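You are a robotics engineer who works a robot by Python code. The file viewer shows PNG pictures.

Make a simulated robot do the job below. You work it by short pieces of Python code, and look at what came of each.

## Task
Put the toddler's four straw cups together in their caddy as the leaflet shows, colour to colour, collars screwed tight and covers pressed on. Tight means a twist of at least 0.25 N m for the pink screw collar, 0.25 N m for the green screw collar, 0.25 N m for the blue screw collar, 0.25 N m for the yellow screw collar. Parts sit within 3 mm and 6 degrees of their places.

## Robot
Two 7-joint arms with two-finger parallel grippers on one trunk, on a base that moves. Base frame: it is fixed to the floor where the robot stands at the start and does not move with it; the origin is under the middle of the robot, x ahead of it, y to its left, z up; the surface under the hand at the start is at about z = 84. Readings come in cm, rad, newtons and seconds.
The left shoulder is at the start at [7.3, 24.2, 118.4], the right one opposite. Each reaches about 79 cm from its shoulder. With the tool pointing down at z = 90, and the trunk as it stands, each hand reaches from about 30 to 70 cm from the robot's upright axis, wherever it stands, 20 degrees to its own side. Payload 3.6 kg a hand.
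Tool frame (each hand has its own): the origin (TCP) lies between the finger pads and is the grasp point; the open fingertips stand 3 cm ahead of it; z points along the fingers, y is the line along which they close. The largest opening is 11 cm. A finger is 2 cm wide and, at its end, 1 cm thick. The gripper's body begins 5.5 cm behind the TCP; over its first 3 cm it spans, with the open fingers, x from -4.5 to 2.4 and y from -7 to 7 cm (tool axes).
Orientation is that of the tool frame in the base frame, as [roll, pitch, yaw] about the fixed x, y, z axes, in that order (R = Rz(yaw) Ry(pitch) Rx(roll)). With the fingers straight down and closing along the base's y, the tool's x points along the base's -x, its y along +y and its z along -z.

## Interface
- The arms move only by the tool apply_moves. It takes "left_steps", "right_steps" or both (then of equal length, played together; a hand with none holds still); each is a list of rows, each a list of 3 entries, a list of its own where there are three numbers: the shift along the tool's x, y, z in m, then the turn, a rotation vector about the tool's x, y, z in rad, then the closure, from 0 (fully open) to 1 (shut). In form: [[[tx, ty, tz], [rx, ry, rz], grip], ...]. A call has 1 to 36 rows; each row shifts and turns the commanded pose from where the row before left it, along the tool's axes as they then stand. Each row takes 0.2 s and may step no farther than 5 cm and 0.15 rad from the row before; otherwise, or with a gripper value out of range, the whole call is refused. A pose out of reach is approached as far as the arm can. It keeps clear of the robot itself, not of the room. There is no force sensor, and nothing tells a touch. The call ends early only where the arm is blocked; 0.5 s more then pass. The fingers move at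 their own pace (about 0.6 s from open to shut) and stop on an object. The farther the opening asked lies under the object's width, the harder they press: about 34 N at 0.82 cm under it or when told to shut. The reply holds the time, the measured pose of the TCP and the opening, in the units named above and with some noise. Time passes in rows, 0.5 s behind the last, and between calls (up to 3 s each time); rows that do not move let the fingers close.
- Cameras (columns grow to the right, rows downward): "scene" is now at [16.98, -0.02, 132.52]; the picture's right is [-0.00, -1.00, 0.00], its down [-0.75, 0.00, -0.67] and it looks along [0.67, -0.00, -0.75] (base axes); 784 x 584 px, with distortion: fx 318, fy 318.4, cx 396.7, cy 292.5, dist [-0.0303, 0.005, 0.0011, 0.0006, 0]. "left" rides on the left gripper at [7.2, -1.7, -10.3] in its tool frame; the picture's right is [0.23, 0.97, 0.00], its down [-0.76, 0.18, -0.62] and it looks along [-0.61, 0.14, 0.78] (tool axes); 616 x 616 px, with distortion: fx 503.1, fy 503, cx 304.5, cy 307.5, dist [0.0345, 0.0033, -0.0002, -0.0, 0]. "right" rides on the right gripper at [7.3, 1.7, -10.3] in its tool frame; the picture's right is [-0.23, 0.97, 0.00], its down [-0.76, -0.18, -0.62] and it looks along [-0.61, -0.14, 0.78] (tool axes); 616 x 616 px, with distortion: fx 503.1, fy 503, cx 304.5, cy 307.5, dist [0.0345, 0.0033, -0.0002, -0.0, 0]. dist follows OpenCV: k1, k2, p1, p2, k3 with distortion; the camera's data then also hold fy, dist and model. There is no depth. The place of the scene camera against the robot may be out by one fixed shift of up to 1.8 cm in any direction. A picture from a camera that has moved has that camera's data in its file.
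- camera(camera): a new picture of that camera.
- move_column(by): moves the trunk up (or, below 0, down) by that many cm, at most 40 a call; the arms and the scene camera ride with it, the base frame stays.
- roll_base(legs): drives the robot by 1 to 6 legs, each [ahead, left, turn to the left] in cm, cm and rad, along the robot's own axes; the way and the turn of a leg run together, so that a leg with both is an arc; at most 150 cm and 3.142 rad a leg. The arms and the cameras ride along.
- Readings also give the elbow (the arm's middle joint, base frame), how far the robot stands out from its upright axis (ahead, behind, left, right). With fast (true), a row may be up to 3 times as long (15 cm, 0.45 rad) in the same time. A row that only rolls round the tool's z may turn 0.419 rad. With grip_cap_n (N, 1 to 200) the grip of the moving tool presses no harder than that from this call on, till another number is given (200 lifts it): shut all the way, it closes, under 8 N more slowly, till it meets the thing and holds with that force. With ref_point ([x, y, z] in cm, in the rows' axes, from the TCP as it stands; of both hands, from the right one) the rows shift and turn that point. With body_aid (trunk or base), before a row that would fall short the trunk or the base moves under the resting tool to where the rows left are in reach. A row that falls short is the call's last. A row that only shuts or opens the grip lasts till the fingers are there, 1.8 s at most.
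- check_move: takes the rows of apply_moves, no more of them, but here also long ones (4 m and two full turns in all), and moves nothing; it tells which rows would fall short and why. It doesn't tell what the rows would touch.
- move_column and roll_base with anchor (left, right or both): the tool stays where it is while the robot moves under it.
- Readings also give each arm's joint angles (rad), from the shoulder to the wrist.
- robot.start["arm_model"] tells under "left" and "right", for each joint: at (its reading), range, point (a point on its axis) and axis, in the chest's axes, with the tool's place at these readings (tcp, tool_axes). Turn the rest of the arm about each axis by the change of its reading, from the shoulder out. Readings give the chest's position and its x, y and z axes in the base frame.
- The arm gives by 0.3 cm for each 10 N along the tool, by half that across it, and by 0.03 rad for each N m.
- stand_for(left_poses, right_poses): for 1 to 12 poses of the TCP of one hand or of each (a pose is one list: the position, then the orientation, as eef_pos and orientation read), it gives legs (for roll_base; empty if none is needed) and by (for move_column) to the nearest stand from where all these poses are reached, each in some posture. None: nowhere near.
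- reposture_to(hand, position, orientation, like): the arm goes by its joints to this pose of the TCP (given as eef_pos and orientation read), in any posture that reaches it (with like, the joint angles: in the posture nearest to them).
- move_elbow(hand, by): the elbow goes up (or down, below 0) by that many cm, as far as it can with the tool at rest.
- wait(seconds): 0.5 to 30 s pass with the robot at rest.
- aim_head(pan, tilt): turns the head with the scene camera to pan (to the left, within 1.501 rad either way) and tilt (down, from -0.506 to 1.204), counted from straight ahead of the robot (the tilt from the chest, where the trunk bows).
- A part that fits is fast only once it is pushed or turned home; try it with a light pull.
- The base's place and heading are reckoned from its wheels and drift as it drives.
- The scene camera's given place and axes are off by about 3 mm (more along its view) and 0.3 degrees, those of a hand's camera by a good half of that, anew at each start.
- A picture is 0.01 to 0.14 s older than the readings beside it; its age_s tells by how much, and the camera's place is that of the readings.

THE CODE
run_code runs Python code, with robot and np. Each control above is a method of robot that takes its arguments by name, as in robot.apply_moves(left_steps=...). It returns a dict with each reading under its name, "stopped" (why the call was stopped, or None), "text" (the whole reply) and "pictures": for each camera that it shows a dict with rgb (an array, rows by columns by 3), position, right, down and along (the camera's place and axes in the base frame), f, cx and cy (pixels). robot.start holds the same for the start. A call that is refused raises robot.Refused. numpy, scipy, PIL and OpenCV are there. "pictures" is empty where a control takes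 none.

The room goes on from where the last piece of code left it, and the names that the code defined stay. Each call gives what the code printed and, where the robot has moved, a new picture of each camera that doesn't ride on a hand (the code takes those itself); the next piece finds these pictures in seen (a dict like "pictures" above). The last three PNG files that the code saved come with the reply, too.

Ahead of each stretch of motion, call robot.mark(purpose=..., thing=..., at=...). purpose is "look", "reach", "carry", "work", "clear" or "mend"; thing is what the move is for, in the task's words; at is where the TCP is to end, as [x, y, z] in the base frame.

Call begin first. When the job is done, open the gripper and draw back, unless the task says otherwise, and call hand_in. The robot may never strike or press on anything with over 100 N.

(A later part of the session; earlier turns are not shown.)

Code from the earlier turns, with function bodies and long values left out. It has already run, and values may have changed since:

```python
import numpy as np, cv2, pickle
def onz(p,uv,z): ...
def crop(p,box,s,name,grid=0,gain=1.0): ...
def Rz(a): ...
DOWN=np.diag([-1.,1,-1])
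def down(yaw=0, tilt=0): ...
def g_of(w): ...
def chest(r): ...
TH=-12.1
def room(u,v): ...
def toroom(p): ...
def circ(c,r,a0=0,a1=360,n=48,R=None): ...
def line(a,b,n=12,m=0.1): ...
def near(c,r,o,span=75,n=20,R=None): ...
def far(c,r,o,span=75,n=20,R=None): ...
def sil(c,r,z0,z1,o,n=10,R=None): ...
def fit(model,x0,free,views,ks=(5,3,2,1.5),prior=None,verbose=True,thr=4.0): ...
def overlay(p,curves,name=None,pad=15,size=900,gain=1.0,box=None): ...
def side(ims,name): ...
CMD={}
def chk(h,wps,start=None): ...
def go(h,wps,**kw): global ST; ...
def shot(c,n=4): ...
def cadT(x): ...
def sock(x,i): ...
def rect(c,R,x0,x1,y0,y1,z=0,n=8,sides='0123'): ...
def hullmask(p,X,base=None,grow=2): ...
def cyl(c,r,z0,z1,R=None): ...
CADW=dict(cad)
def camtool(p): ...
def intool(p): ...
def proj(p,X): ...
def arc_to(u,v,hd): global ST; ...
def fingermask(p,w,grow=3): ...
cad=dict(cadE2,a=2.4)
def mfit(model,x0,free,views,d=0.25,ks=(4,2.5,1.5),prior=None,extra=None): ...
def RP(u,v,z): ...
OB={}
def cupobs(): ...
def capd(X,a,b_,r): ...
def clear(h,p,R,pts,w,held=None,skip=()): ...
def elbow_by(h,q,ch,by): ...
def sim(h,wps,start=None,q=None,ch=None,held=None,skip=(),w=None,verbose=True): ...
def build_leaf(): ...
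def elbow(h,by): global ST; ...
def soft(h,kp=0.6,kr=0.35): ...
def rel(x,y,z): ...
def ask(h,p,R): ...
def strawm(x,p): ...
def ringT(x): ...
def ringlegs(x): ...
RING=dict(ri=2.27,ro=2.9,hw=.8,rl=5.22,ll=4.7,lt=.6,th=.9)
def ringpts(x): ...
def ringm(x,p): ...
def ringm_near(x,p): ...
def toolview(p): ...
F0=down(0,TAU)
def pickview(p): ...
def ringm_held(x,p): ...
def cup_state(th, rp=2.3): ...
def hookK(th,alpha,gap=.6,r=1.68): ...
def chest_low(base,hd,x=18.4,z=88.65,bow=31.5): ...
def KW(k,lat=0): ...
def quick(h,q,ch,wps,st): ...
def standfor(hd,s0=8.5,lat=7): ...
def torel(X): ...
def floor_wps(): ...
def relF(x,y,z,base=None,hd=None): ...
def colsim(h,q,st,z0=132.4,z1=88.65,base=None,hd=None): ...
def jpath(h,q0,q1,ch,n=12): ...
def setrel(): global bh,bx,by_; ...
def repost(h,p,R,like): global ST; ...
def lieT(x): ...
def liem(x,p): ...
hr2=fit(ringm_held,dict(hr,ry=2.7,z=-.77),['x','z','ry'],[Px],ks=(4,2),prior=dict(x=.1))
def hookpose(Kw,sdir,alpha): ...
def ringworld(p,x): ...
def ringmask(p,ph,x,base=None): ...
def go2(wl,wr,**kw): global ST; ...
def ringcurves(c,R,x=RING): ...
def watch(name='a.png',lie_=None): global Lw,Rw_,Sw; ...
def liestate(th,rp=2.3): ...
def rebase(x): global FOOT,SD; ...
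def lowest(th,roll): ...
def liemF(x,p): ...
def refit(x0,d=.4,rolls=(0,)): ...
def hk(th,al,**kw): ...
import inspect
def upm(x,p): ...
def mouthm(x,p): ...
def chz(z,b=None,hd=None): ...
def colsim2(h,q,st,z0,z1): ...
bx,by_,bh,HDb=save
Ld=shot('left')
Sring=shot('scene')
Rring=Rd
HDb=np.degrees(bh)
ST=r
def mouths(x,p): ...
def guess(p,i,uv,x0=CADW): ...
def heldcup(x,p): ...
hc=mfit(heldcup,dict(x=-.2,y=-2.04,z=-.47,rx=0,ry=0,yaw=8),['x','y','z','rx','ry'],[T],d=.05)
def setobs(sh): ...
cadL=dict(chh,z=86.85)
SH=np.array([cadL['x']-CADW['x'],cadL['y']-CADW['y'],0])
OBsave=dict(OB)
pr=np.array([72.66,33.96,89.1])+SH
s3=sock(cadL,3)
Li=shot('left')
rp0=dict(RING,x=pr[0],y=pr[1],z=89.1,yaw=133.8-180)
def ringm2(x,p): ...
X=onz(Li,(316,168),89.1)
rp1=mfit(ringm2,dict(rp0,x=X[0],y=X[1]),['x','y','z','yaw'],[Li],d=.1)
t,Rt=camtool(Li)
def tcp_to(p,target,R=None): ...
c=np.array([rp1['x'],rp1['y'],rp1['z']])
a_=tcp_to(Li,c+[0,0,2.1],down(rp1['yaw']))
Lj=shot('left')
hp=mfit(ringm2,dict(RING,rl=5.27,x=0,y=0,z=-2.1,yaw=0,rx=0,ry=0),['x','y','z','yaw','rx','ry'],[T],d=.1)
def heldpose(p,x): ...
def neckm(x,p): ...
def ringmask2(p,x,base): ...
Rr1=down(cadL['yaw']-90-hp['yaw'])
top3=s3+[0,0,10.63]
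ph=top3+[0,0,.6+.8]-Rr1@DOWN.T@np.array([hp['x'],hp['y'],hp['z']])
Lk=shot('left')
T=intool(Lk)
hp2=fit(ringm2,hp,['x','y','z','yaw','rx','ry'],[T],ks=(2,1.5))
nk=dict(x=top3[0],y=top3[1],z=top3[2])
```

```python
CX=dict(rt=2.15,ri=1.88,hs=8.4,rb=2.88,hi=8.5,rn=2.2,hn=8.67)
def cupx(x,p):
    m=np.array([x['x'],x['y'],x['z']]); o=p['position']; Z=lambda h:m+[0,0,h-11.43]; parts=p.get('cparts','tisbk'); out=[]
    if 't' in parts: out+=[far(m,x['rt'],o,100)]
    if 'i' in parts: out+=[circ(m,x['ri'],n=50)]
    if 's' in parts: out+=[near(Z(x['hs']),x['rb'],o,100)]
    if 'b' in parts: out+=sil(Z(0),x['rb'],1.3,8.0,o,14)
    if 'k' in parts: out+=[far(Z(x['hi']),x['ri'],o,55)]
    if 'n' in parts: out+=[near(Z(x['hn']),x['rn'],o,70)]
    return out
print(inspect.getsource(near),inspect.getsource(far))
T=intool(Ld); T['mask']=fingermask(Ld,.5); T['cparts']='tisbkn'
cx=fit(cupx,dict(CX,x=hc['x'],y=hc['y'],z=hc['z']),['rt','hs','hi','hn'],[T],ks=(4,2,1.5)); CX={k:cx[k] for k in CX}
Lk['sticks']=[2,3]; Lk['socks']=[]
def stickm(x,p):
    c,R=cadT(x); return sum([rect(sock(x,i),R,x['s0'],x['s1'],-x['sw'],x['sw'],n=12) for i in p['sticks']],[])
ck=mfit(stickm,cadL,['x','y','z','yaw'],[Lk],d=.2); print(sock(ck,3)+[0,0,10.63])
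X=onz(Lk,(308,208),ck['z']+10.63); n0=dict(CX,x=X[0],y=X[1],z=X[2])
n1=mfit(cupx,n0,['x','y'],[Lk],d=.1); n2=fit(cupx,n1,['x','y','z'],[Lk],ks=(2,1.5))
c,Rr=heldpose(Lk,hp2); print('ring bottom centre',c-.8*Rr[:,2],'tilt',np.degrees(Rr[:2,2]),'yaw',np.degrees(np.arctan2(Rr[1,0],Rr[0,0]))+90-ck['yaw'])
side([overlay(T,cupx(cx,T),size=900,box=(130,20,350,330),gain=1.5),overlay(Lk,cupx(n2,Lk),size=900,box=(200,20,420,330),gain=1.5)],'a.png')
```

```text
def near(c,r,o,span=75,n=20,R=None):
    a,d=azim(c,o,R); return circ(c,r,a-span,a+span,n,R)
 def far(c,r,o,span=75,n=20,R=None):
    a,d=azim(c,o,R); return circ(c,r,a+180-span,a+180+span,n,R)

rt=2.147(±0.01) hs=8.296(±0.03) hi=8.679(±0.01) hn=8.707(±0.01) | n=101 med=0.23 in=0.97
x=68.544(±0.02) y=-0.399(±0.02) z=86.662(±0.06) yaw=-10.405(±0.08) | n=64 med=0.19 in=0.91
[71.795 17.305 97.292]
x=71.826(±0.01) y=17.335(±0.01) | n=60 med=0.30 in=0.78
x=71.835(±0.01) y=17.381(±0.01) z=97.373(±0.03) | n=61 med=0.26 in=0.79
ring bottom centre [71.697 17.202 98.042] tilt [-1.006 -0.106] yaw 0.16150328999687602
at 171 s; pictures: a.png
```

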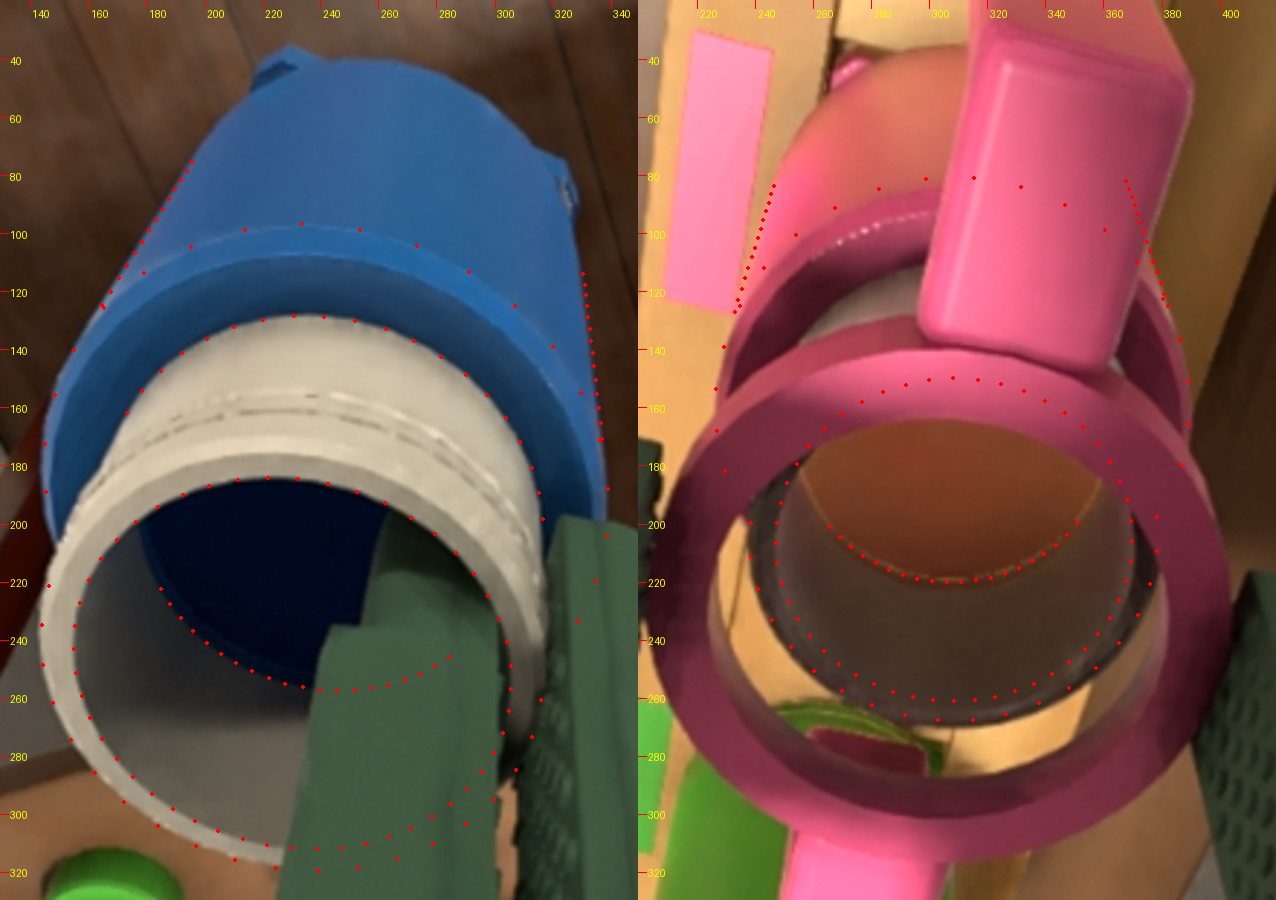

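```python
for parts in ('tsb','tisb','tisbn','ti'):
    Lk['cparts']=parts; print(parts); n1=mfit(cupx,n0,['x','y'],[Lk],d=.1); n2=fit(cupx,n1,['x','y','z'],[Lk],ks=(2,1.5))
Lk['cparts']='tisbn'; n1=mfit(cupx,n0,['x','y'],[Lk],d=.1); n2=fit(cupx,n1,['x','y','z'],[Lk],ks=(2,1.5))
overlay(Lk,cupx(n2,Lk),'a.png',size=1300,box=(210,70,400,290),gain=1.8)
```

```text
tsb
x=71.810(±0.01) y=17.238(±0.01) | n=40 med=0.59 in=0.80
x=71.841(±0.01) y=17.306(±0.02) z=97.437(±0.03) | n=43 med=0.38 in=0.86
tisb
x=71.814(±0.01) y=17.231(±0.01) | n=50 med=0.61 in=0.74
x=71.846(±0.01) y=17.333(±0.02) z=97.518(±0.03) | n=58 med=0.40 in=0.90
tisbn
x=71.814(±0.00) y=17.231(±0.01) | n=55 med=0.53 in=0.78
x=71.846(±0.01) y=17.328(±0.01) z=97.512(±0.02) | n=62 med=0.39 in=0.90
ti
x=71.820(±0.01) y=17.184(±0.01) | n=27 med=0.40 in=0.81
x=71.850(±0.01) y=17.389(±0.03) z=97.587(±0.04) | n=32 med=0.27 in=0.94
x=71.814(±0.00) y=17.231(±0.01) | n=55 med=0.53 in=0.78
x=71.846(±0.01) y=17.328(±0.01) z=97.512(±0.02) | n=62 med=0.39 in=0.90
at 171 s; pictures: a.png
```

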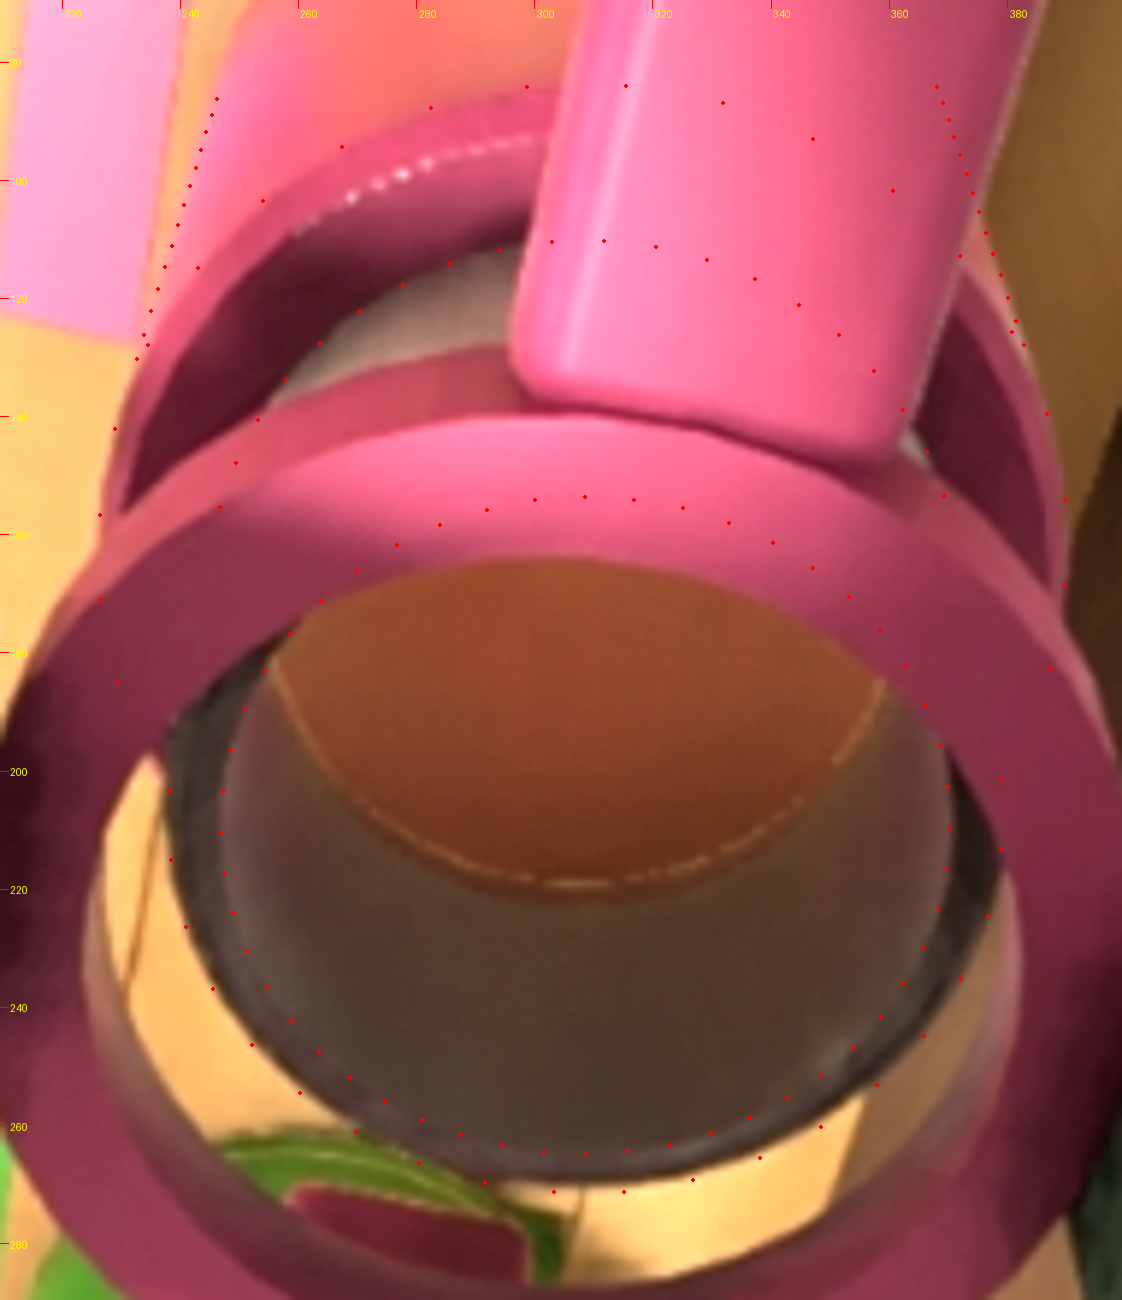

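```python
nk=np.array([71.83,17.31,97.42]); c,Rr=heldpose(Lk,hp2); e=nk-(c-.8*Rr[:,2])
go('left',[dict(d=[e[0],e[1],-.3],n=1),dict(d=[0,0,-.75],n=2)])
def ringcheck(h,x,n0,name='a.png',parts='tisbn'):
    p=shot(h); T=intool(p); T['mask']=fingermask(p,5.7)
    x2=fit(ringm2,x,['x','y','z','yaw','rx','ry'],[T],ks=(3,2,1.5))
    p['mask']=ringmask2(p,x2,fingermask(p,5.7)); p['cparts']=parts
    n1=mfit(cupx,n0,['x','y','z'],[p],d=.1,prior=dict(z=.05)); c,Rr=heldpose(p,x2)
    print('neck top - ring bottom',np.array([n1['x'],n1['y'],n1['z']])-(c-.8*Rr[:,2]),'tilt',np.degrees(Rr[:2,2]))
    overlay(p,cupx(n1,p),name,size=1000,box=(170,60,440,380),gain=1.5); return p,x2,n1
Ll,hp3,n3=ringcheck('left',hp2,dict(CX,x=nk[0],y=nk[1],z=nk[2]))
```

```text
t 171.5 stopped None chest [10.51, 17.74, 129.11]
  left [72.08, 17.3, 100.07] dev [0.121 0.034 0.039] [-0.003 -0.001  0.002] w 5.72 q [1.607, 1.173, -1.84, 1.571, 1.995, -1.503, -0.105] elb [49. 54.] 127.56
x=-0.031(±0.01) y=-0.132(±0.00) z=-2.201(±0.02) yaw=-0.184(±0.09) rx=0.717(±0.28) ry=0.492(±0.21) | n=113 med=0.24 in=0.97
x=71.996(±0.01) y=17.325(±0.01) z=97.581(±0.03) | n=55 med=0.30 in=0.91
neck top - ring bottom [0.047 0.081 0.522] tilt [-0.832 -0.056]
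at 172 s; pictures: scene, a.png
```

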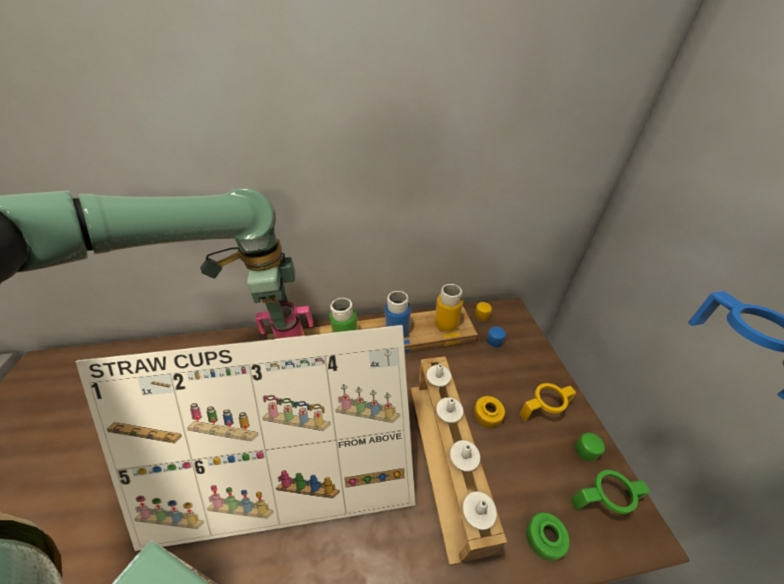

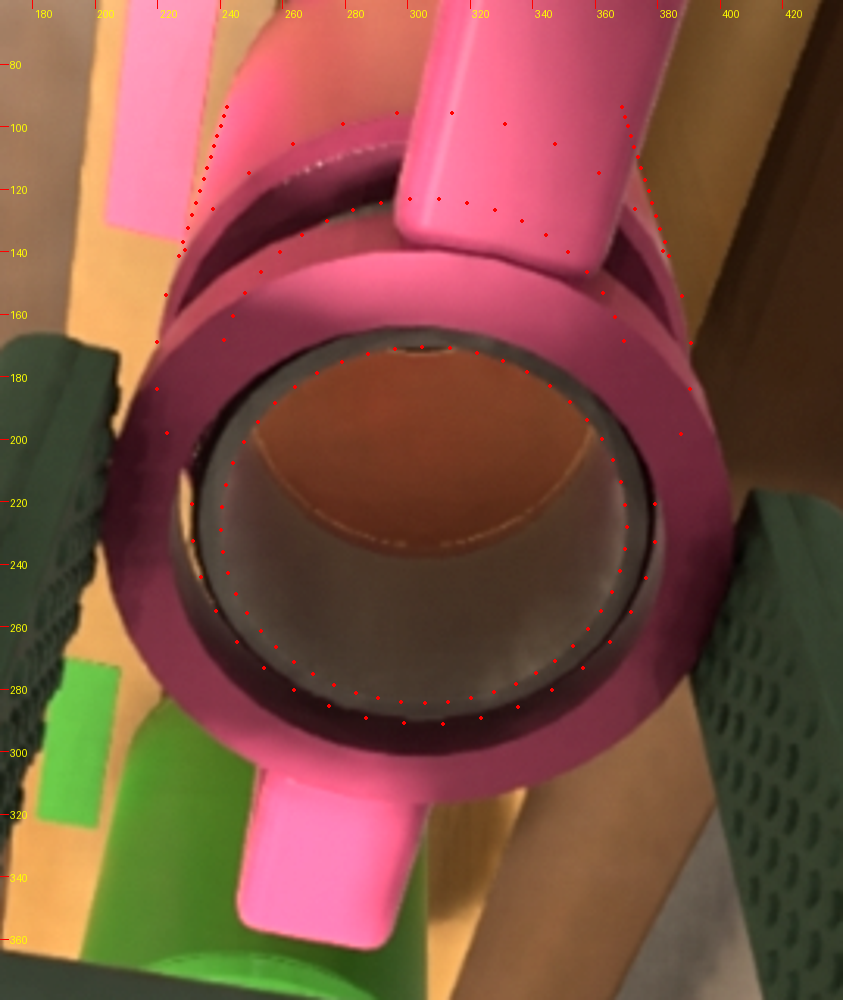

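```python
go('left',[dict(d=[.04,.05,-.8],n=1),dict(d=[0,0,-1.65],n=3)])
Lm=shot('left'); Lm['mask']=fingermask(Lm,5.7); Lm['cparts']='ti'
n4=mfit(cupx,n3,['x','y','z'],[Lm],d=.1)
T=intool(Lm); t,Rt=camtool(Lm); T['mask']=hullmask(Lm,cyl([n4['x'],n4['y'],n4['z']],2.25,-2,0),fingermask(Lm,5.7),3)
hp4=fit(ringm2,hp3,['x','y','z','yaw','rx','ry'],[T],ks=(3,2,1.5)); c,Rr=heldpose(Lm,hp4)
print('neck top - ring bottom',np.array([n4['x'],n4['y'],n4['z']])-(c-.8*Rr[:,2]),'tilt',np.degrees(Rr[:2,2]))
crop(Lm,(170,20,440,400),3,'a.png',20,1.5)
```

```text
t 172.6 stopped None chest [10.4, 17.98, 129.02]
  left [71.9, 17.43, 97.85] dev [-0.099  0.114  0.269] [-0.006  0.    -0.   ] w 5.72 q [1.552, 1.152, -1.84, 1.536, 1.962, -1.44, -0.14] elb [49. 53.] 127.06
x=71.887(±0.00) y=17.421(±0.01) z=97.502(±0.01) | n=62 med=0.11 in=0.90
x=-0.057(±0.02) y=-0.148(±0.01) z=-2.087(±0.04) yaw=-0.396(±0.11) rx=0.093(±0.98) ry=1.170(±0.25) | n=36 med=0.17 in=0.92
neck top - ring bottom [-0.007 -0.027  2.587] tilt [-0.22  -0.808]
at 173 s; pictures: scene, a.png
```

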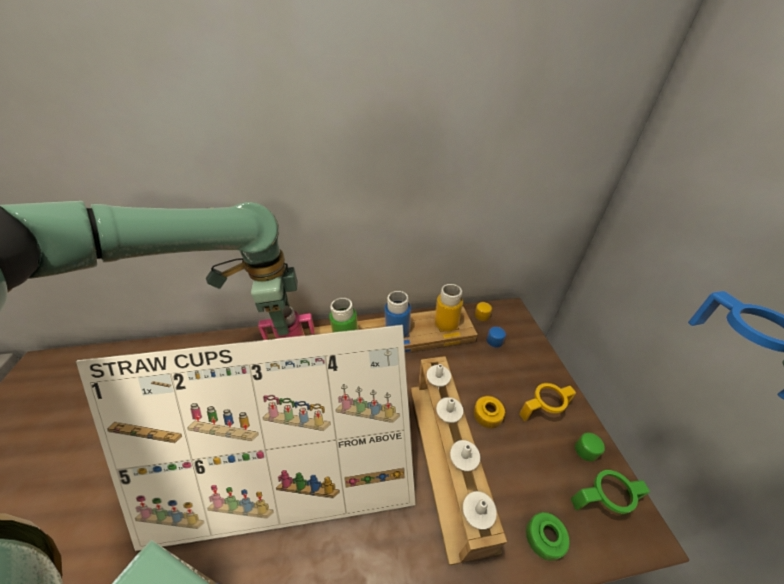

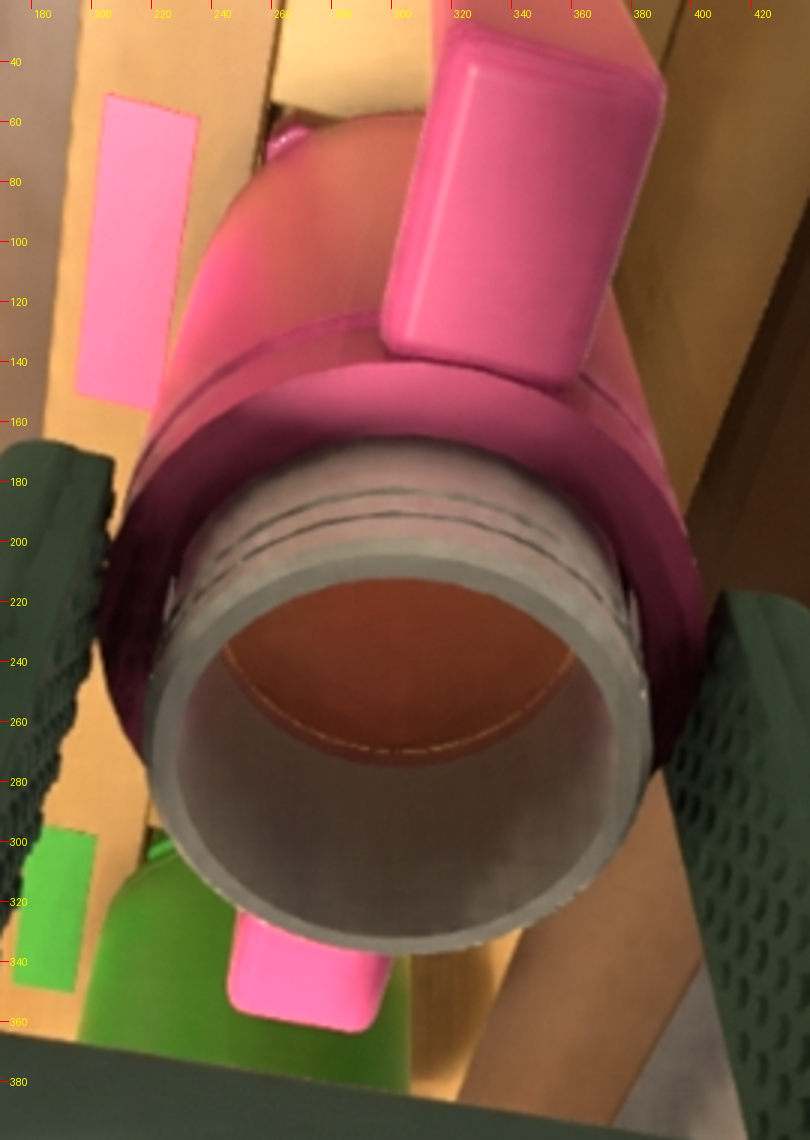

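```python
c,Rr=ringworld(Rring,hr2)
def ringfull(x,p):
    c,R=ringT(x); f=lambda *v:c+R@np.array(v); hw,rl,ll=x['hw'],5.27,x['ll']; o=R.T@(p['position']-c); sy=np.sign(o[1])
    out=[circ(c,2.26,R=R,n=30),far(c,2.9,p['position'],60,14,R),near(f(0,0,-.8),2.9,p['position'],50,12,R),far(f(0,0,-.8),2.26,p['position'],50,10,R)]
    for s in (-1,1):
        for xx in (s*rl,s*(rl-.65)):
            # silhouette corners of the legs
            cs=[(xx,y) for y in (-hw,hw)]
        C4=[(s*a,y) for a in (rl,rl-.65) for y in (-hw,hw)]; an=[np.arctan2(*( (np.array(q)-o[:2])@np.array([[0,1],[-1,0]])@(-o[:2]), (np.array(q)-o[:2])@(-o[:2]) )) for q in C4]
        for k in (np.argmin(an),np.argmax(an)): out.append(line(f(*C4[k],-1.2),f(*C4[k],-ll),10))
    return out
# the scene picture expressed in the pick frame of the right hand
def inpick(Sp,Hp):
    t,R=camtool(Hp); F=R@F0.T; q=dict(Sp); q['position']=F.T@(Sp['position']-t)
    for k in ('right','down','along'): q[k]=F.T@Sp[k]
    return q
Ts=inpick(Sring,Rring); Tr=pickview(Rring); Tr['mask']=fingermask(Rring,1.75)
h3=mfit(ringm_held,hr2,['x','y','z','yaw','ry'],[Tr],d=.1,ks=(6,3,1.5),extra=[{'ry':0},{'ry':3},{'ry':-3}])
h4=mfit(ringfull,h3,['x','z','ry'],[Ts],d=.2,ks=(3,2,1.2))
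side([overlay(Tr,ringm_held(h3,Tr),size=800,gain=1.3),overlay(Ts,ringfull(h4,Ts),size=900,gain=1.2)],'a.png')
```

```text
x=5.733(±0.04) y=0.051(±0.02) z=-0.783(±0.02) yaw=0.090(±0.17) ry=2.564(±0.23) | n=44 med=0.24 in=0.89
x=5.849(±0.02) z=-0.804(±0.01) ry=1.936(±0.37) | n=101 med=0.22 in=0.98
at 173 s; pictures: a.png
```

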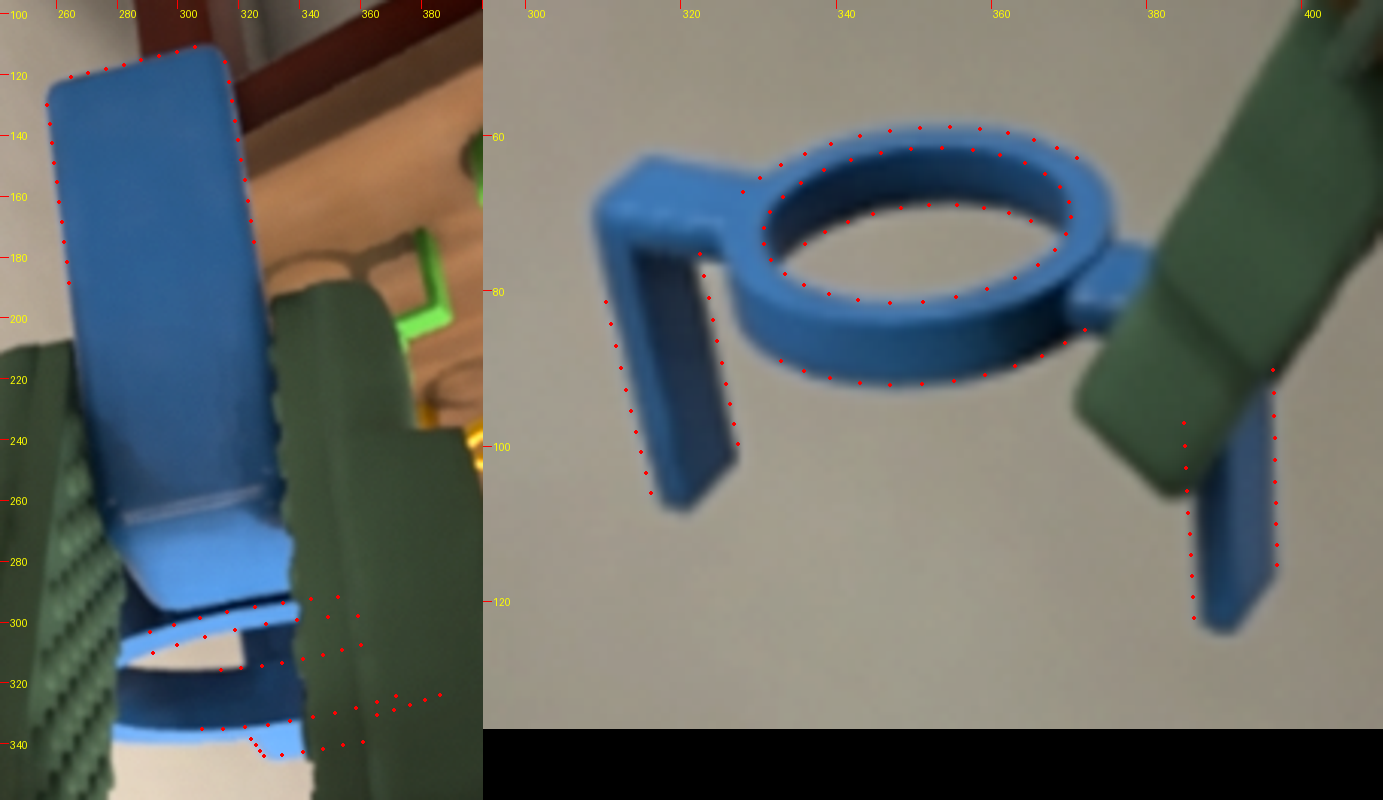

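```python
hb=dict(hr2,x=5.76,y=.03,z=-.79,yaw=0,ry=2.35)
def simstand(h,u,v,hd,z=None):
    # start state of a hand after the base has gone to the given stand
    ch=chest(ST); b=ST['robot x, y, heading']; Q=Rz(hd+TH-np.degrees(b[2])); o=np.array([b[0],b[1],0]); n=np.array([*room(u,v),0])
    ch2=(n+Q@(ch[0]-o),Q@ch[1]); return dict(start=(n+Q@(CMD[h][0]-o),Q@CMD[h][1]),q=np.array(ST[h+'_joint angles']),ch=ch2)
cy=cadL['yaw']; sk=[sock(cadL,i)+[0,0,10.63] for i in range(4)]
Rb=down(cy+90,35.35); Fb_=Rb@F0.T; pb=sk[1]+[0,0,.8]-Fb_@np.array([hb['x'],hb['y'],hb['z']])
yr=np.array([41.14,-26.48,89.1])+SH; gr=np.array([24.5,-24.9,89.1])+SH; HR=(5.3,2.1,7.2)
wps=[dict(p=pb+[0,0,7],R=Rb),dict(p=pb+[0,0,-2.7],skip=('cup1',)),dict(g=g_of(3)),dict(d=[0,0,9]),
 dict(p=yr+[0,0,14],R=down(87.9),g=g_of(7.6),skip=('yring',)),dict(p=yr+[0,0,2.1]),dict(d=[0,0,17],held=HR,g=g_of(5.8)),dict(p=sk[0]+[0,0,10],R=down(cy+90)),dict(p=sk[0]+[0,0,.3],held=None,skip=('cup0','yring')),dict(d=[0,0,7]),
 dict(p=gr+[0,0,14],R=down(73.9),g=g_of(7.6),skip=('gring','yring')),dict(p=gr+[0,0,2.1]),dict(p=gr+[6,0,13],held=HR,g=g_of(5.8)),dict(p=RP(55,-4,108)),dict(p=sk[2]+[0,0,10],R=down(cy+90)),dict(p=sk[2]+[0,0,.3],held=None,skip=('cup2',))]
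for stand in ((7,21,10),(6,20,18)):
    print(stand); sim('right',wps,w=1.8,**simstand('right',*stand))
```

```text
(7, 21, 10)
[67.4  2.1] 105.8 err 0.0 lim 0.11 q6min 0.91 q [ 1.73  0.83 -2.    1.19  2.75 -1.24 -1.04] elb [ 42. -19.] 130 backwall:=4.9 cup1:fing=5.7
[67.4  2.1] 96.1 err 0.0 lim 0.10 q6min 1.13 q [ 1.5   0.75 -1.96  1.02  2.76 -1.13 -1.24] elb [ 43. -17.] 124 cup0:fing=1.1 backwall:=4.9
[67.4  2.1] 96.1 err 0.0 lim 0.10 q6min 1.13 q [ 1.5   0.75 -1.96  1.02  2.76 -1.13 -1.24] elb [ 43. -17.] 124 cup0:fing=1.2 backwall:=4.9
[67.4  2.1] 105.1 err 0.0 lim 0.11 q6min 1.14 q [ 1.71  0.83 -2.    1.18  2.75 -1.23 -1.05] elb [ 42. -19.] 129 cup0:fing=2.0 backwall:=4.9
[ 44.5 -17.9] 103.1 err 0.0 lim 0.16 q6min 1.19 q [ 2.15  1.71 -2.27  2.16  1.94 -1.74 -0.55] elb [ 20. -33.] 126 rightwall:=3.8 cup0:fing=4.2 cup1:fing=5.4
[ 44.5 -17.9] 91.2 err 0.0 lim 0.00 q6min 1.09 q [ 1.95  1.47 -2.57  1.98  1.58 -1.09 -0.68] elb [ 26. -32.] 128 gcover:fing=2.9 rightwall:=3.8
[ 44.5 -17.9] 108.2 err 0.0 lim 0.02 q6min 1.18 q [ 2.21  1.73 -2.15  2.18  2.14 -1.97 -0.44] elb [ 20. -33.] 126 gcover:held=2.4 ycol:held=3.4 rightwall:=3.7
[67.6 -4.1] 107.5 err 0.0 lim 0.35 q6min 1.52 q [ 1.9   0.75 -2.12  1.26  2.32 -1.53 -0.57] elb [ 43. -17.] 134 cup0:held=2.9 cup1:held=3.8 rightwall:=3.9
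[67.6 -4.1] 97.8 err 0.0 lim 0.44 q6min 1.32 q [ 1.69  0.71 -2.12  1.17  2.2  -1.32 -0.66] elb [ 44. -16.] 129 backwall:=4.8
[67.6 -4.1] 104.8 err 0.0 lim 0.44 q6min 1.35 q [ 1.84  0.75 -2.12  1.24  2.28 -1.47 -0.59] elb [ 43. -17.] 132 backwall:=4.8
[ 27.9 -19.9] 103.1 err 2.4 lim 0.00 q6min 1.43 q [ 2.    2.42 -2.04  2.51  1.93 -2.07 -0.42] elb [  0. -28.] 120 rightwall:=3.7 cup0:fing=4.1
[ 27.9 -19.9] 91.2 err 1.7 lim 0.00 q6min 1.87 q [ 2.22  2.57 -2.51  2.35  1.42 -1.87 -0.7 ] elb [ -1. -24.] 113 gcover:fing=1.3
[ 33.8 -18.6] 102.1 err 0.0 lim 0.04 q6min 1.90 q [ 2.16  2.18 -2.22  2.46  1.91 -2.04 -0.28] elb [  8. -31.] 119 gcover:held=-0.5 gcol:held=4.2 rightwall:=5.9
[55. -4.] 108.0 err 0.0 lim 0.06 q6min 1.44 q [ 2.17  1.01 -2.32  1.91  2.16 -1.44 -0.15] elb [ 37. -24.] 136 straw4:held=3.8 rightwall:=3.8 cup0:held=4.6
[66.9 19.9] 107.5 err 0.0 lim 0.26 q6min 1.38 q [ 1.83  0.17 -2.09  0.97  2.46 -1.53 -0.29] elb [47.  0.] 133 cup1:held=2.8 cup2:held=2.9 straw4:held=3.0
[66.9 19.9] 97.8 err 0.0 lim 0.42 q6min 1.37 q [ 1.64  0.12 -2.12  0.86  2.34 -1.37 -0.38] elb [47.  2.] 127 backwall:=5.6
(6, 20, 18)
[67.4  2.1] 105.8 err 0.0 lim 0.13 q6min 0.95 q [ 1.82  1.03 -2.12  1.32  2.73 -1.17 -1.04] elb [ 43. -20.] 131 backwall:=4.9 cup1:fing=5.7
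[67.4  2.1] 96.1 err 0.0 lim 0.08 q6min 1.03 q [ 1.56  0.95 -2.07  1.17  2.78 -1.03 -1.27] elb [ 44. -18.] 126 cup0:fing=1.1 backwall:=4.9
[67.4  2.1] 96.1 err 0.0 lim 0.08 q6min 1.03 q [ 1.56  0.95 -2.07  1.17  2.78 -1.03 -1.27] elb [ 44. -18.] 126 cup0:fing=1.2 backwall:=4.9
[67.4  2.1] 105.1 err 0.0 lim 0.10 q6min 1.04 q [ 1.81  1.03 -2.12  1.31  2.73 -1.15 -1.06] elb [ 43. -20.] 130 cup0:fing=2.0 backwall:=4.9
[ 44.5 -17.9] 103.1 err 0.0 lim 0.18 q6min 1.14 q [ 2.11  1.96 -2.16  2.22  1.95 -1.9  -0.51] elb [ 20. -33.] 123 cup0:fing=4.2 rightwall:=4.4 cup1:fing=5.4
[ 44.5 -17.9] 91.2 err 0.6 lim 0.00 q6min 1.28 q [ 2.05  1.78 -2.57  2.04  1.54 -1.28 -0.68] elb [ 24. -32.] 125 gcover:fing=2.9 rightwall:=4.4
[ 44.5 -17.9] 108.2 err 0.0 lim 0.06 q6min 1.36 q [ 1.97  1.94 -1.88  2.25  2.15 -2.02 -0.43] elb [ 20. -33.] 125 gcover:held=2.4 ycol:held=3.4 rightwall:=4.0
[67.6 -4.1] 107.5 err 0.0 lim 0.29 q6min 1.65 q [ 1.84  1.   -1.96  1.39  2.21 -1.65 -0.44] elb [ 44. -19.] 132 cup0:held=2.9 cup1:held=3.8 rightwall:=4.1
[67.6 -4.1] 97.8 err 0.0 lim 0.60 q6min 1.39 q [ 1.63  0.95 -1.97  1.3   2.07 -1.39 -0.55] elb [ 45. -18.] 128 backwall:=4.8
[67.6 -4.1] 104.8 err 0.0 lim 0.60 q6min 1.43 q [ 1.78  0.99 -1.96  1.38  2.17 -1.57 -0.47] elb [ 44. -19.] 131 backwall:=4.8
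[ 27.9 -19.9] 103.1 err 3.3 lim 0.00 q6min 1.57 q [ 1.77  2.57 -1.93  2.51  1.84 -1.83 -0.57] elb [  1. -28.] 125 rightwall:=4.0 cup0:fing=4.1
[ 27.9 -19.9] 91.2 err 2.6 lim 0.00 q6min 1.56 q [ 1.94  2.57 -2.44  2.38  1.33 -1.56 -0.71] elb [  1. -27.] 119 gcover:fing=1.3
[ 33.8 -18.6] 102.1 err 0.0 lim 0.01 q6min 1.59 q [ 1.8   2.3  -2.    2.5   1.81 -1.78 -0.4 ] elb [  8. -31.] 125 gcover:held=-0.5 gcol:held=4.2 rightwall:=5.6
[55. -4.] 108.0 err 0.0 lim 0.01 q6min 1.75 q [ 1.87  1.31 -1.9   2.01  2.12 -1.75  0.04] elb [ 37. -26.] 130 straw4:held=3.8 rightwall:=3.9 cup0:held=4.6
[66.9 19.9] 107.5 err 0.0 lim 0.53 q6min 1.66 q [ 1.72  0.43 -1.81  1.14  2.24 -1.7  -0.08] elb [49. -3.] 131 cup1:held=2.8 cup2:held=2.9 straw4:held=3.0
[66.9 19.9] 97.8 err 0.0 lim 0.65 q6min 1.51 q [ 1.54  0.39 -1.82  1.04  2.07 -1.51 -0.19] elb [49. -1.] 125 backwall:=5.6
at 173 s; pictures: none, as the robot has not moved
```

```python
wps=[dict(p=pb+[0,0,7],R=Rb),dict(p=pb+[0,0,-2.7],skip=('cup1',)),dict(g=g_of(3)),dict(d=[0,0,9]),
 dict(p=yr+[0,0,14],R=down(87.9),g=g_of(7.6),skip=('yring',)),dict(p=yr+[0,0,2.1]),dict(d=[0,0,17],held=HR,g=g_of(5.8)),dict(p=sk[0]+[0,0,10],R=down(cy+90)),dict(p=sk[0]+[0,0,.3],held=None,skip=('cup0','yring')),dict(d=[0,0,7]),
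 dict(p=gr+[0,0,14],R=down(73.9),g=g_of(7.6),skip=('gring','yring')),dict(p=gr+[0,0,2.1]),dict(p=gr+[0,0,8],held=HR,g=g_of(5.8)),dict(p=RP(50,-8,108)),dict(p=RP(62,8,108)),dict(p=sk[2]+[0,0,10],R=down(cy+90)),dict(p=sk[2]+[0,0,.3],held=None,skip=('cup2',))]
for stand in ((6,30,8),(6,30,16)):
    print(stand); sim('right',wps,w=1.8,**simstand('right',*stand))
wl=[dict(g=g_of(7.4),g0=g_of(7.4),d=[0,0,.25],n=2),dict(d=[0,0,6]),dict(p=RP(60,22,119),R=down(-55)),dict(p=rel(43,17,119),R=down(HDb+38),g=g_of(3.5))]
sim('left',wl,skip=('cup3',)); print(toroom(rel(43,17,119)))
```

```text
(6, 30, 8)
[67.4  2.1] 105.8 err 0.2 lim 0.00 q6min 0.97 q [ 1.65  0.83 -1.91  0.9   2.86 -1.51 -1.16] elb [ 40. -11.] 128 backwall:=4.9 cup1:fing=5.7
[67.4  2.1] 96.1 err 0.0 lim 0.00 q6min 1.45 q [ 1.4   0.71 -1.82  0.66  2.86 -1.46 -1.35] elb [41. -8.] 122 cup0:fing=1.1 backwall:=4.9
[67.4  2.1] 96.1 err 0.0 lim 0.00 q6min 1.46 q [ 1.4   0.71 -1.82  0.66  2.86 -1.46 -1.35] elb [41. -8.] 122 cup0:fing=1.2 backwall:=4.9
[67.4  2.1] 105.1 err 0.0 lim 0.01 q6min 1.45 q [ 1.61  0.83 -1.85  0.89  2.83 -1.52 -1.15] elb [ 40. -11.] 127 cup0:fing=2.0 backwall:=4.9
[ 44.5 -17.9] 103.1 err 0.0 lim 0.08 q6min 1.43 q [ 1.89  1.71 -2.01  1.9   1.98 -1.68 -0.9 ] elb [ 17. -25.] 127 cup0:fing=4.2 cup1:fing=5.4 backwall:=5.9
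[ 44.5 -17.9] 91.2 err 0.0 lim 0.28 q6min 1.11 q [ 1.72  1.53 -2.28  1.73  1.76 -1.11 -1.07] elb [ 22. -24.] 127 gcover:fing=2.9
[ 44.5 -17.9] 108.2 err 0.0 lim 0.31 q6min 1.18 q [ 1.95  1.73 -1.9   1.92  2.14 -1.91 -0.79] elb [ 16. -25.] 127 gcover:held=2.4 ycol:held=3.4
[67.6 -4.1] 107.5 err 0.0 lim 0.58 q6min 1.67 q [ 1.77  0.82 -1.91  1.06  2.28 -1.68 -0.75] elb [ 40. -11.] 131 cup0:held=2.9 cup1:held=3.8 backwall:=4.8
[67.6 -4.1] 97.8 err 0.0 lim 0.60 q6min 1.45 q [ 1.56  0.76 -1.91  0.95  2.18 -1.45 -0.88] elb [ 41. -10.] 126 backwall:=4.8
[67.6 -4.1] 104.8 err 0.0 lim 0.62 q6min 1.48 q [ 1.71  0.81 -1.91  1.04  2.24 -1.61 -0.78] elb [ 40. -11.] 130 backwall:=4.8
[ 27.9 -19.9] 103.1 err 0.0 lim 0.24 q6min 1.58 q [ 1.83  2.31 -1.9   2.27  1.93 -1.83 -0.79] elb [ -1. -21.] 124 cup0:fing=4.1
[ 27.9 -19.9] 91.2 err 0.0 lim 0.19 q6min 1.57 q [ 2.07  2.32 -2.38  2.09  1.53 -1.57 -0.95] elb [  0. -20.] 119 gcover:fing=1.3
[ 27.9 -19.9] 97.1 err 0.0 lim 0.24 q6min 1.61 q [ 1.94  2.32 -2.15  2.2   1.71 -1.7  -0.87] elb [ -0. -20.] 122 gcover:held=0.7 gcol:held=4.1
[50. -8.] 108.0 err 0.0 lim 0.29 q6min 1.71 q [ 2.02  1.42 -2.05  1.93  2.13 -1.75 -0.32] elb [ 25. -23.] 130 gcover:held=3.0 gcol:held=3.9 straw4:held=5.2
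[62.  8.] 108.0 err 0.0 lim 0.51 q6min 1.59 q [ 1.87  0.78 -2.    1.49  2.23 -1.59 -0.24] elb [ 40. -10.] 133 straw4:held=3.0 cup1:held=3.3 cup0:held=3.7
[66.9 19.9] 107.5 err 0.0 lim 0.54 q6min 1.59 q [ 1.77  0.37 -1.93  1.06  2.32 -1.63 -0.33] elb [45.  2.] 132 cup1:held=2.8 cup2:held=2.9 cup3:held=3.8
[66.9 19.9] 97.8 err 0.0 lim 0.57 q6min 1.45 q [ 1.59  0.33 -1.95  0.96  2.18 -1.45 -0.44] elb [45.  3.] 126 backwall:=5.6
(6, 30, 16)
[67.4  2.1] 105.8 err 0.3 lim 0.00 q6min 1.02 q [ 1.8   1.09 -2.11  1.12  2.86 -1.39 -1.19] elb [ 40. -13.] 130 backwall:=4.9 cup1:fing=5.7
[67.4  2.1] 96.1 err 0.1 lim 0.00 q6min 1.29 q [ 1.45  1.   -1.93  0.95  2.86 -1.29 -1.38] elb [ 42. -11.] 124 cup0:fing=1.1 backwall:=4.9
[67.4  2.1] 96.1 err 0.0 lim 0.00 q6min 1.29 q [ 1.45  1.   -1.93  0.95  2.86 -1.29 -1.38] elb [ 42. -11.] 124 cup0:fing=1.2 backwall:=4.9
[67.4  2.1] 105.1 err 0.0 lim 0.02 q6min 1.31 q [ 1.69  1.11 -1.96  1.12  2.8  -1.42 -1.16] elb [ 40. -13.] 129 cup0:fing=2.0 backwall:=4.9
[ 44.5 -17.9] 103.1 err 0.0 lim 0.11 q6min 1.40 q [ 1.87  1.98 -1.94  1.96  1.97 -1.76 -0.91] elb [ 16. -23.] 126 cup0:fing=4.2 cup1:fing=5.4 backwall:=5.9
[ 44.5 -17.9] 91.2 err 0.0 lim 0.16 q6min 1.24 q [ 1.94  1.84 -2.41  1.8   1.69 -1.24 -1.08] elb [ 20. -23.] 125 gcover:fing=2.9
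[ 44.5 -17.9] 108.2 err 0.0 lim 0.22 q6min 1.32 q [ 1.84  1.98 -1.75  1.99  2.14 -1.96 -0.81] elb [ 16. -23.] 126 gcover:held=2.4 ycol:held=3.4
[67.6 -4.1] 107.5 err 0.0 lim 0.54 q6min 1.73 q [ 1.75  1.11 -1.83  1.26  2.2  -1.73 -0.65] elb [ 40. -13.] 130 cup0:held=2.9 cup1:held=3.8 backwall:=4.8
[67.6 -4.1] 97.8 err 0.0 lim 0.69 q6min 1.45 q [ 1.54  1.05 -1.84  1.17  2.08 -1.45 -0.79] elb [ 41. -12.] 126 backwall:=4.8
[67.6 -4.1] 104.8 err 0.0 lim 0.70 q6min 1.49 q [ 1.69  1.1  -1.83  1.25  2.16 -1.65 -0.69] elb [ 41. -13.] 129 backwall:=4.8
[ 27.9 -19.9] 103.1 err 0.0 lim 0.02 q6min 1.64 q [ 1.72  2.55 -1.84  2.28  1.91 -1.75 -0.93] elb [ -1. -18.] 126 cup0:fing=4.1
[ 27.9 -19.9] 91.2 err 0.0 lim 0.00 q6min 1.58 q [ 1.99  2.57 -2.25  2.09  1.53 -1.58 -1.06] elb [  0. -17.] 119 gcover:fing=1.3
[ 27.9 -19.9] 97.1 err 0.0 lim 0.00 q6min 1.60 q [ 1.85  2.55 -2.06  2.2   1.71 -1.66 -0.99] elb [ -0. -17.] 122 gcover:held=0.7 gcol:held=4.1
[50. -8.] 108.0 err 0.0 lim 0.06 q6min 1.67 q [ 1.83  1.69 -1.81  2.03  2.12 -1.87 -0.28] elb [ 25. -23.] 128 gcover:held=3.0 gcol:held=3.9 straw4:held=5.2
[62.  8.] 108.0 err 0.0 lim 0.49 q6min 1.73 q [ 1.78  1.05 -1.81  1.65  2.16 -1.73 -0.1 ] elb [ 41. -12.] 131 straw4:held=3.0 cup1:held=3.3 cup0:held=3.7
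[66.9 19.9] 107.5 err 0.0 lim 0.67 q6min 1.71 q [ 1.72  0.66 -1.78  1.3   2.2  -1.72 -0.16] elb [47. -1.] 130 cup1:held=2.8 cup2:held=2.9 cup3:held=3.8
[66.9 19.9] 97.8 err 0.0 lim 0.69 q6min 1.52 q [ 1.53  0.61 -1.79  1.21  2.02 -1.52 -0.27] elb [47.  0.] 125 backwall:=5.6
[66.8 32. ] 97.8 err 0.0 lim 0.72 q6min 1.45 q [ 1.55  1.14 -1.84  1.53  1.96 -1.45 -0.14] elb [49. 53.] 127 backwall:=5.6
[66.8 32. ] 103.8 err 0.0 lim 0.73 q6min 1.49 q [ 1.68  1.18 -1.82  1.59  2.07 -1.63 -0.06] elb [49. 54.] 129 backwall:=5.6
[60. 22.] 119.0 err 0.0 lim 0.41 q6min 1.66 q [ 2.12  0.98 -1.92  1.75  2.46 -1.92  1.18] elb [50. 49.] 137 backwall:=5.8
[49.6 11.6] 119.0 err 0.0 lim 0.37 q6min 1.61 q [ 2.25  0.64 -2.06  1.88  2.49 -1.61  2.21] elb [49. 40.] 143 leaf:fing=5.3
[49.587 11.587]
at 173 s; pictures: none, as the robot has not moved
```

```python
robot.mark(purpose="clear",thing="pink handle ring",at=[float(v) for v in rel(43,17,119)])
go('left',wl[:2]); Ln=shot('left')
go('left',wl[2:])
robot.mark(purpose="carry",thing="blue handle ring",at=[float(v) for v in pb+[0,0,-2.7]])
arc_to(6.5,28,9); setrel(); HDb=np.degrees(bh)
r=robot.aim_head(pan=-0.45,tilt=0.72); ST=r
S=shot('scene'); crop(Ln,(100,0,500,400),2.2,'a.png',20,1.3)
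```

```text
t 173.9 stopped None chest [10.51, 17.73, 129.04]
  left [72.07, 17.37, 103.88] dev [0.071 0.054 0.049] [-0.006 -0.002  0.002] w 7.43 q [1.67, 1.201, -1.798, 1.6, 2.065, -1.63, -0.058] elb [49. 55.] 128.79
t 177.1 stopped None chest [10.47, 17.76, 128.87]
  left [50.67, 0.89, 118.98] dev [-0.244 -0.046 -0.02 ] [-0.001 -0.003  0.005] w 3.8 q [2.285, 0.639, -2.087, 1.895, 2.494, -1.588, 2.208] elb [49. 40.] 143.69
[[0.6607569663055803, 7.07898270101349, 0.7468947931881759]]
None [12.02, 25.91, -0.052] room [ 6.322 27.854] 9.120619465319718
t 179.5 stopped None chest [14.66, 25.41, 128.95]
  left [55.7, 40.76, 118.98] dev [0. 0. 0.] [0. 0. 0.] w 3.49 q [2.283, 0.641, -2.087, 1.895, 2.494, -1.59, 2.201] elb [26. 72.] 143.77
  right [53.53, -0.34, 121.95] dev [0. 0. 0.] [0. 0. 0.] w 1.75 q [2.63, 1.119, -2.374, 2.243, 2.002, -1.052, 0.7] elb [ 30. -21.] 140.33
at 181 s; pictures: scene, a.png
```

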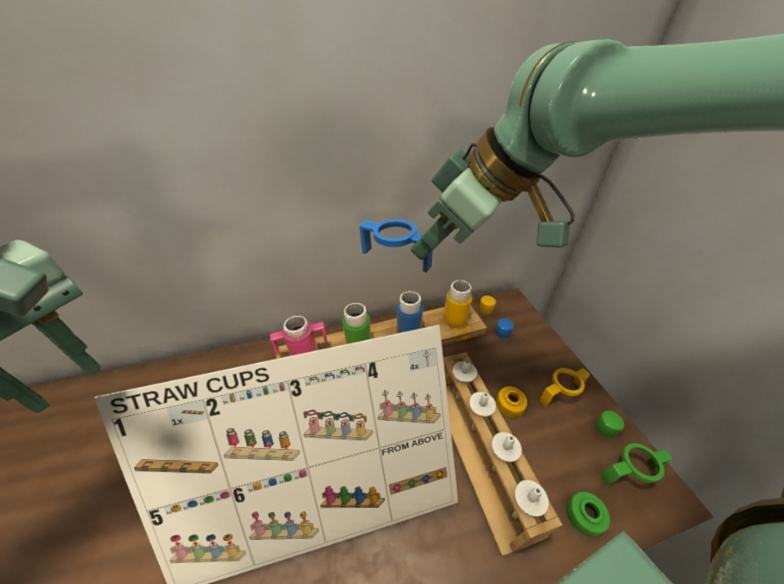

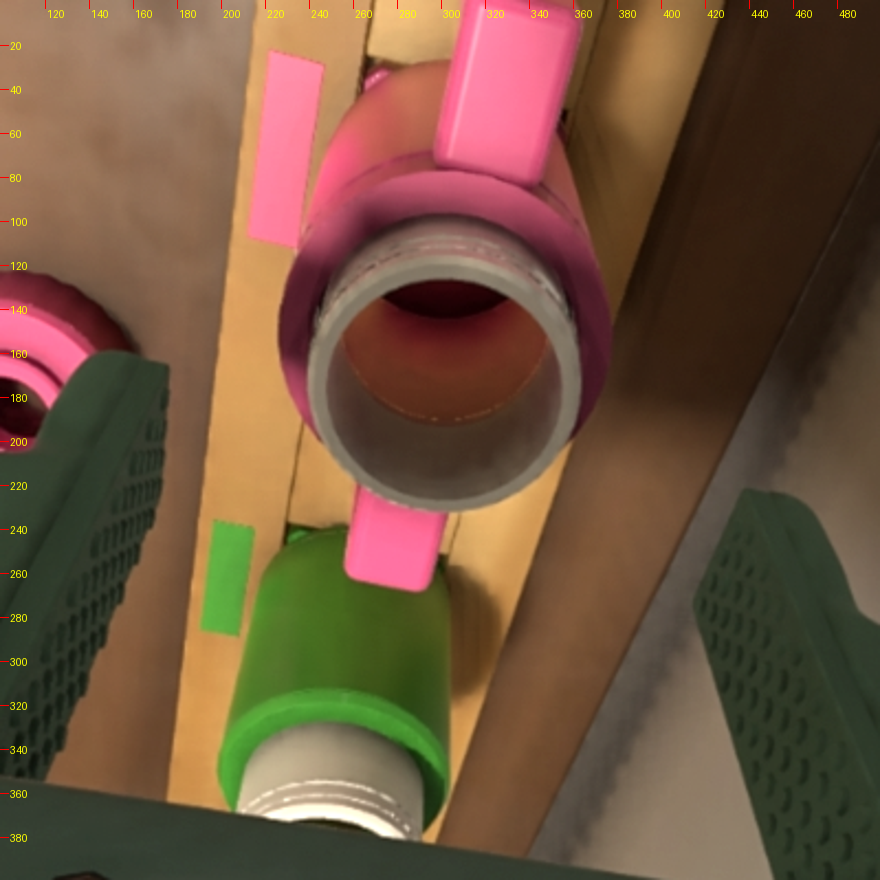

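```python
def mouths2(x,p):
    out=[]
    for i in p['cups']:
        c=sock(x,i)+[0,0,10.63]; out+=[far(c,2.13,p['position'],100,20),circ(c,1.88,n=30)]
    return out
def relocal(x):
    global cad,SH,sk,cy
    cad=dict(x); cy=cad['yaw']; sk=[sock(cad,i)+[0,0,10.63] for i in range(4)]
    Q=Rz(cad['yaw']-CADW['yaw']); c0=np.array([CADW['x'],CADW['y'],0]); c1=np.array([cad['x'],cad['y'],0]); SH=c1-c0
    OB.clear(); OB.update({k:(v-c0)@Q.T+c1 for k,v in OBsave.items()}); print('shift',np.round(SH,2),'turn',round(cad['yaw']-CADW['yaw'],2))
def NOW(X):
    Q=Rz(cad['yaw']-CADW['yaw']); return Q@(np.array(X,float)-[CADW['x'],CADW['y'],0])+[cad['x'],cad['y'],0]
S['cups']=[0,1,2,3]; cS=mfit(mouths2,guess(S,1,(410,299),dict(cadL,z=86.8)),['x','y','yaw'],[S],d=.2,ks=(3,2,1.2)); relocal(cS)
Rb=down(cy+90,35.35); Fb_=Rb@F0.T; pb=sk[1]+[0,0,.8]-Fb_@np.array([hb['x'],hb['y'],hb['z']])
wps=[dict(p=pb+[-5,1,14],R=down(cy+75,35)),dict(p=pb+[0,0,7.5],R=Rb),dict(p=pb+[0,0,1.2],n=3)]
sim('right',wps,skip=('cup1',)); chk('right',wps+[dict(p=pb+[0,0,-3])])
overlay(S,mouths2(cS,S),'a.png',size=1000,gain=1.2)
```

```text
x=68.367(±0.03) y=0.021(±0.03) yaw=-10.767(±0.12) | n=199 med=0.45 in=0.83
shift [-1.45  0.13  0.  ] turn -0.94
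[62.   2.5] 112.8 err 0.0 lim 0.19 q6min 1.00 q [ 2.09  1.13 -2.2   1.58  2.59 -1.13 -0.71] elb [ 34. -20.] 134 
[67.1  2.6] 106.3 err 0.1 lim 0.00 q6min 1.15 q [ 1.74  0.88 -2.04  1.07  2.86 -1.37 -1.14] elb [ 40. -14.] 130 backwall:=5.2
[67.1  2.6] 100.0 err 0.0 lim 0.00 q6min 1.30 q [ 1.58  0.83 -2.    0.97  2.86 -1.3  -1.27] elb [ 41. -13.] 126 cup0:fing=3.2 backwall:=5.2
13 rows: every row is in reach
at 181 s; pictures: scene, a.png
```

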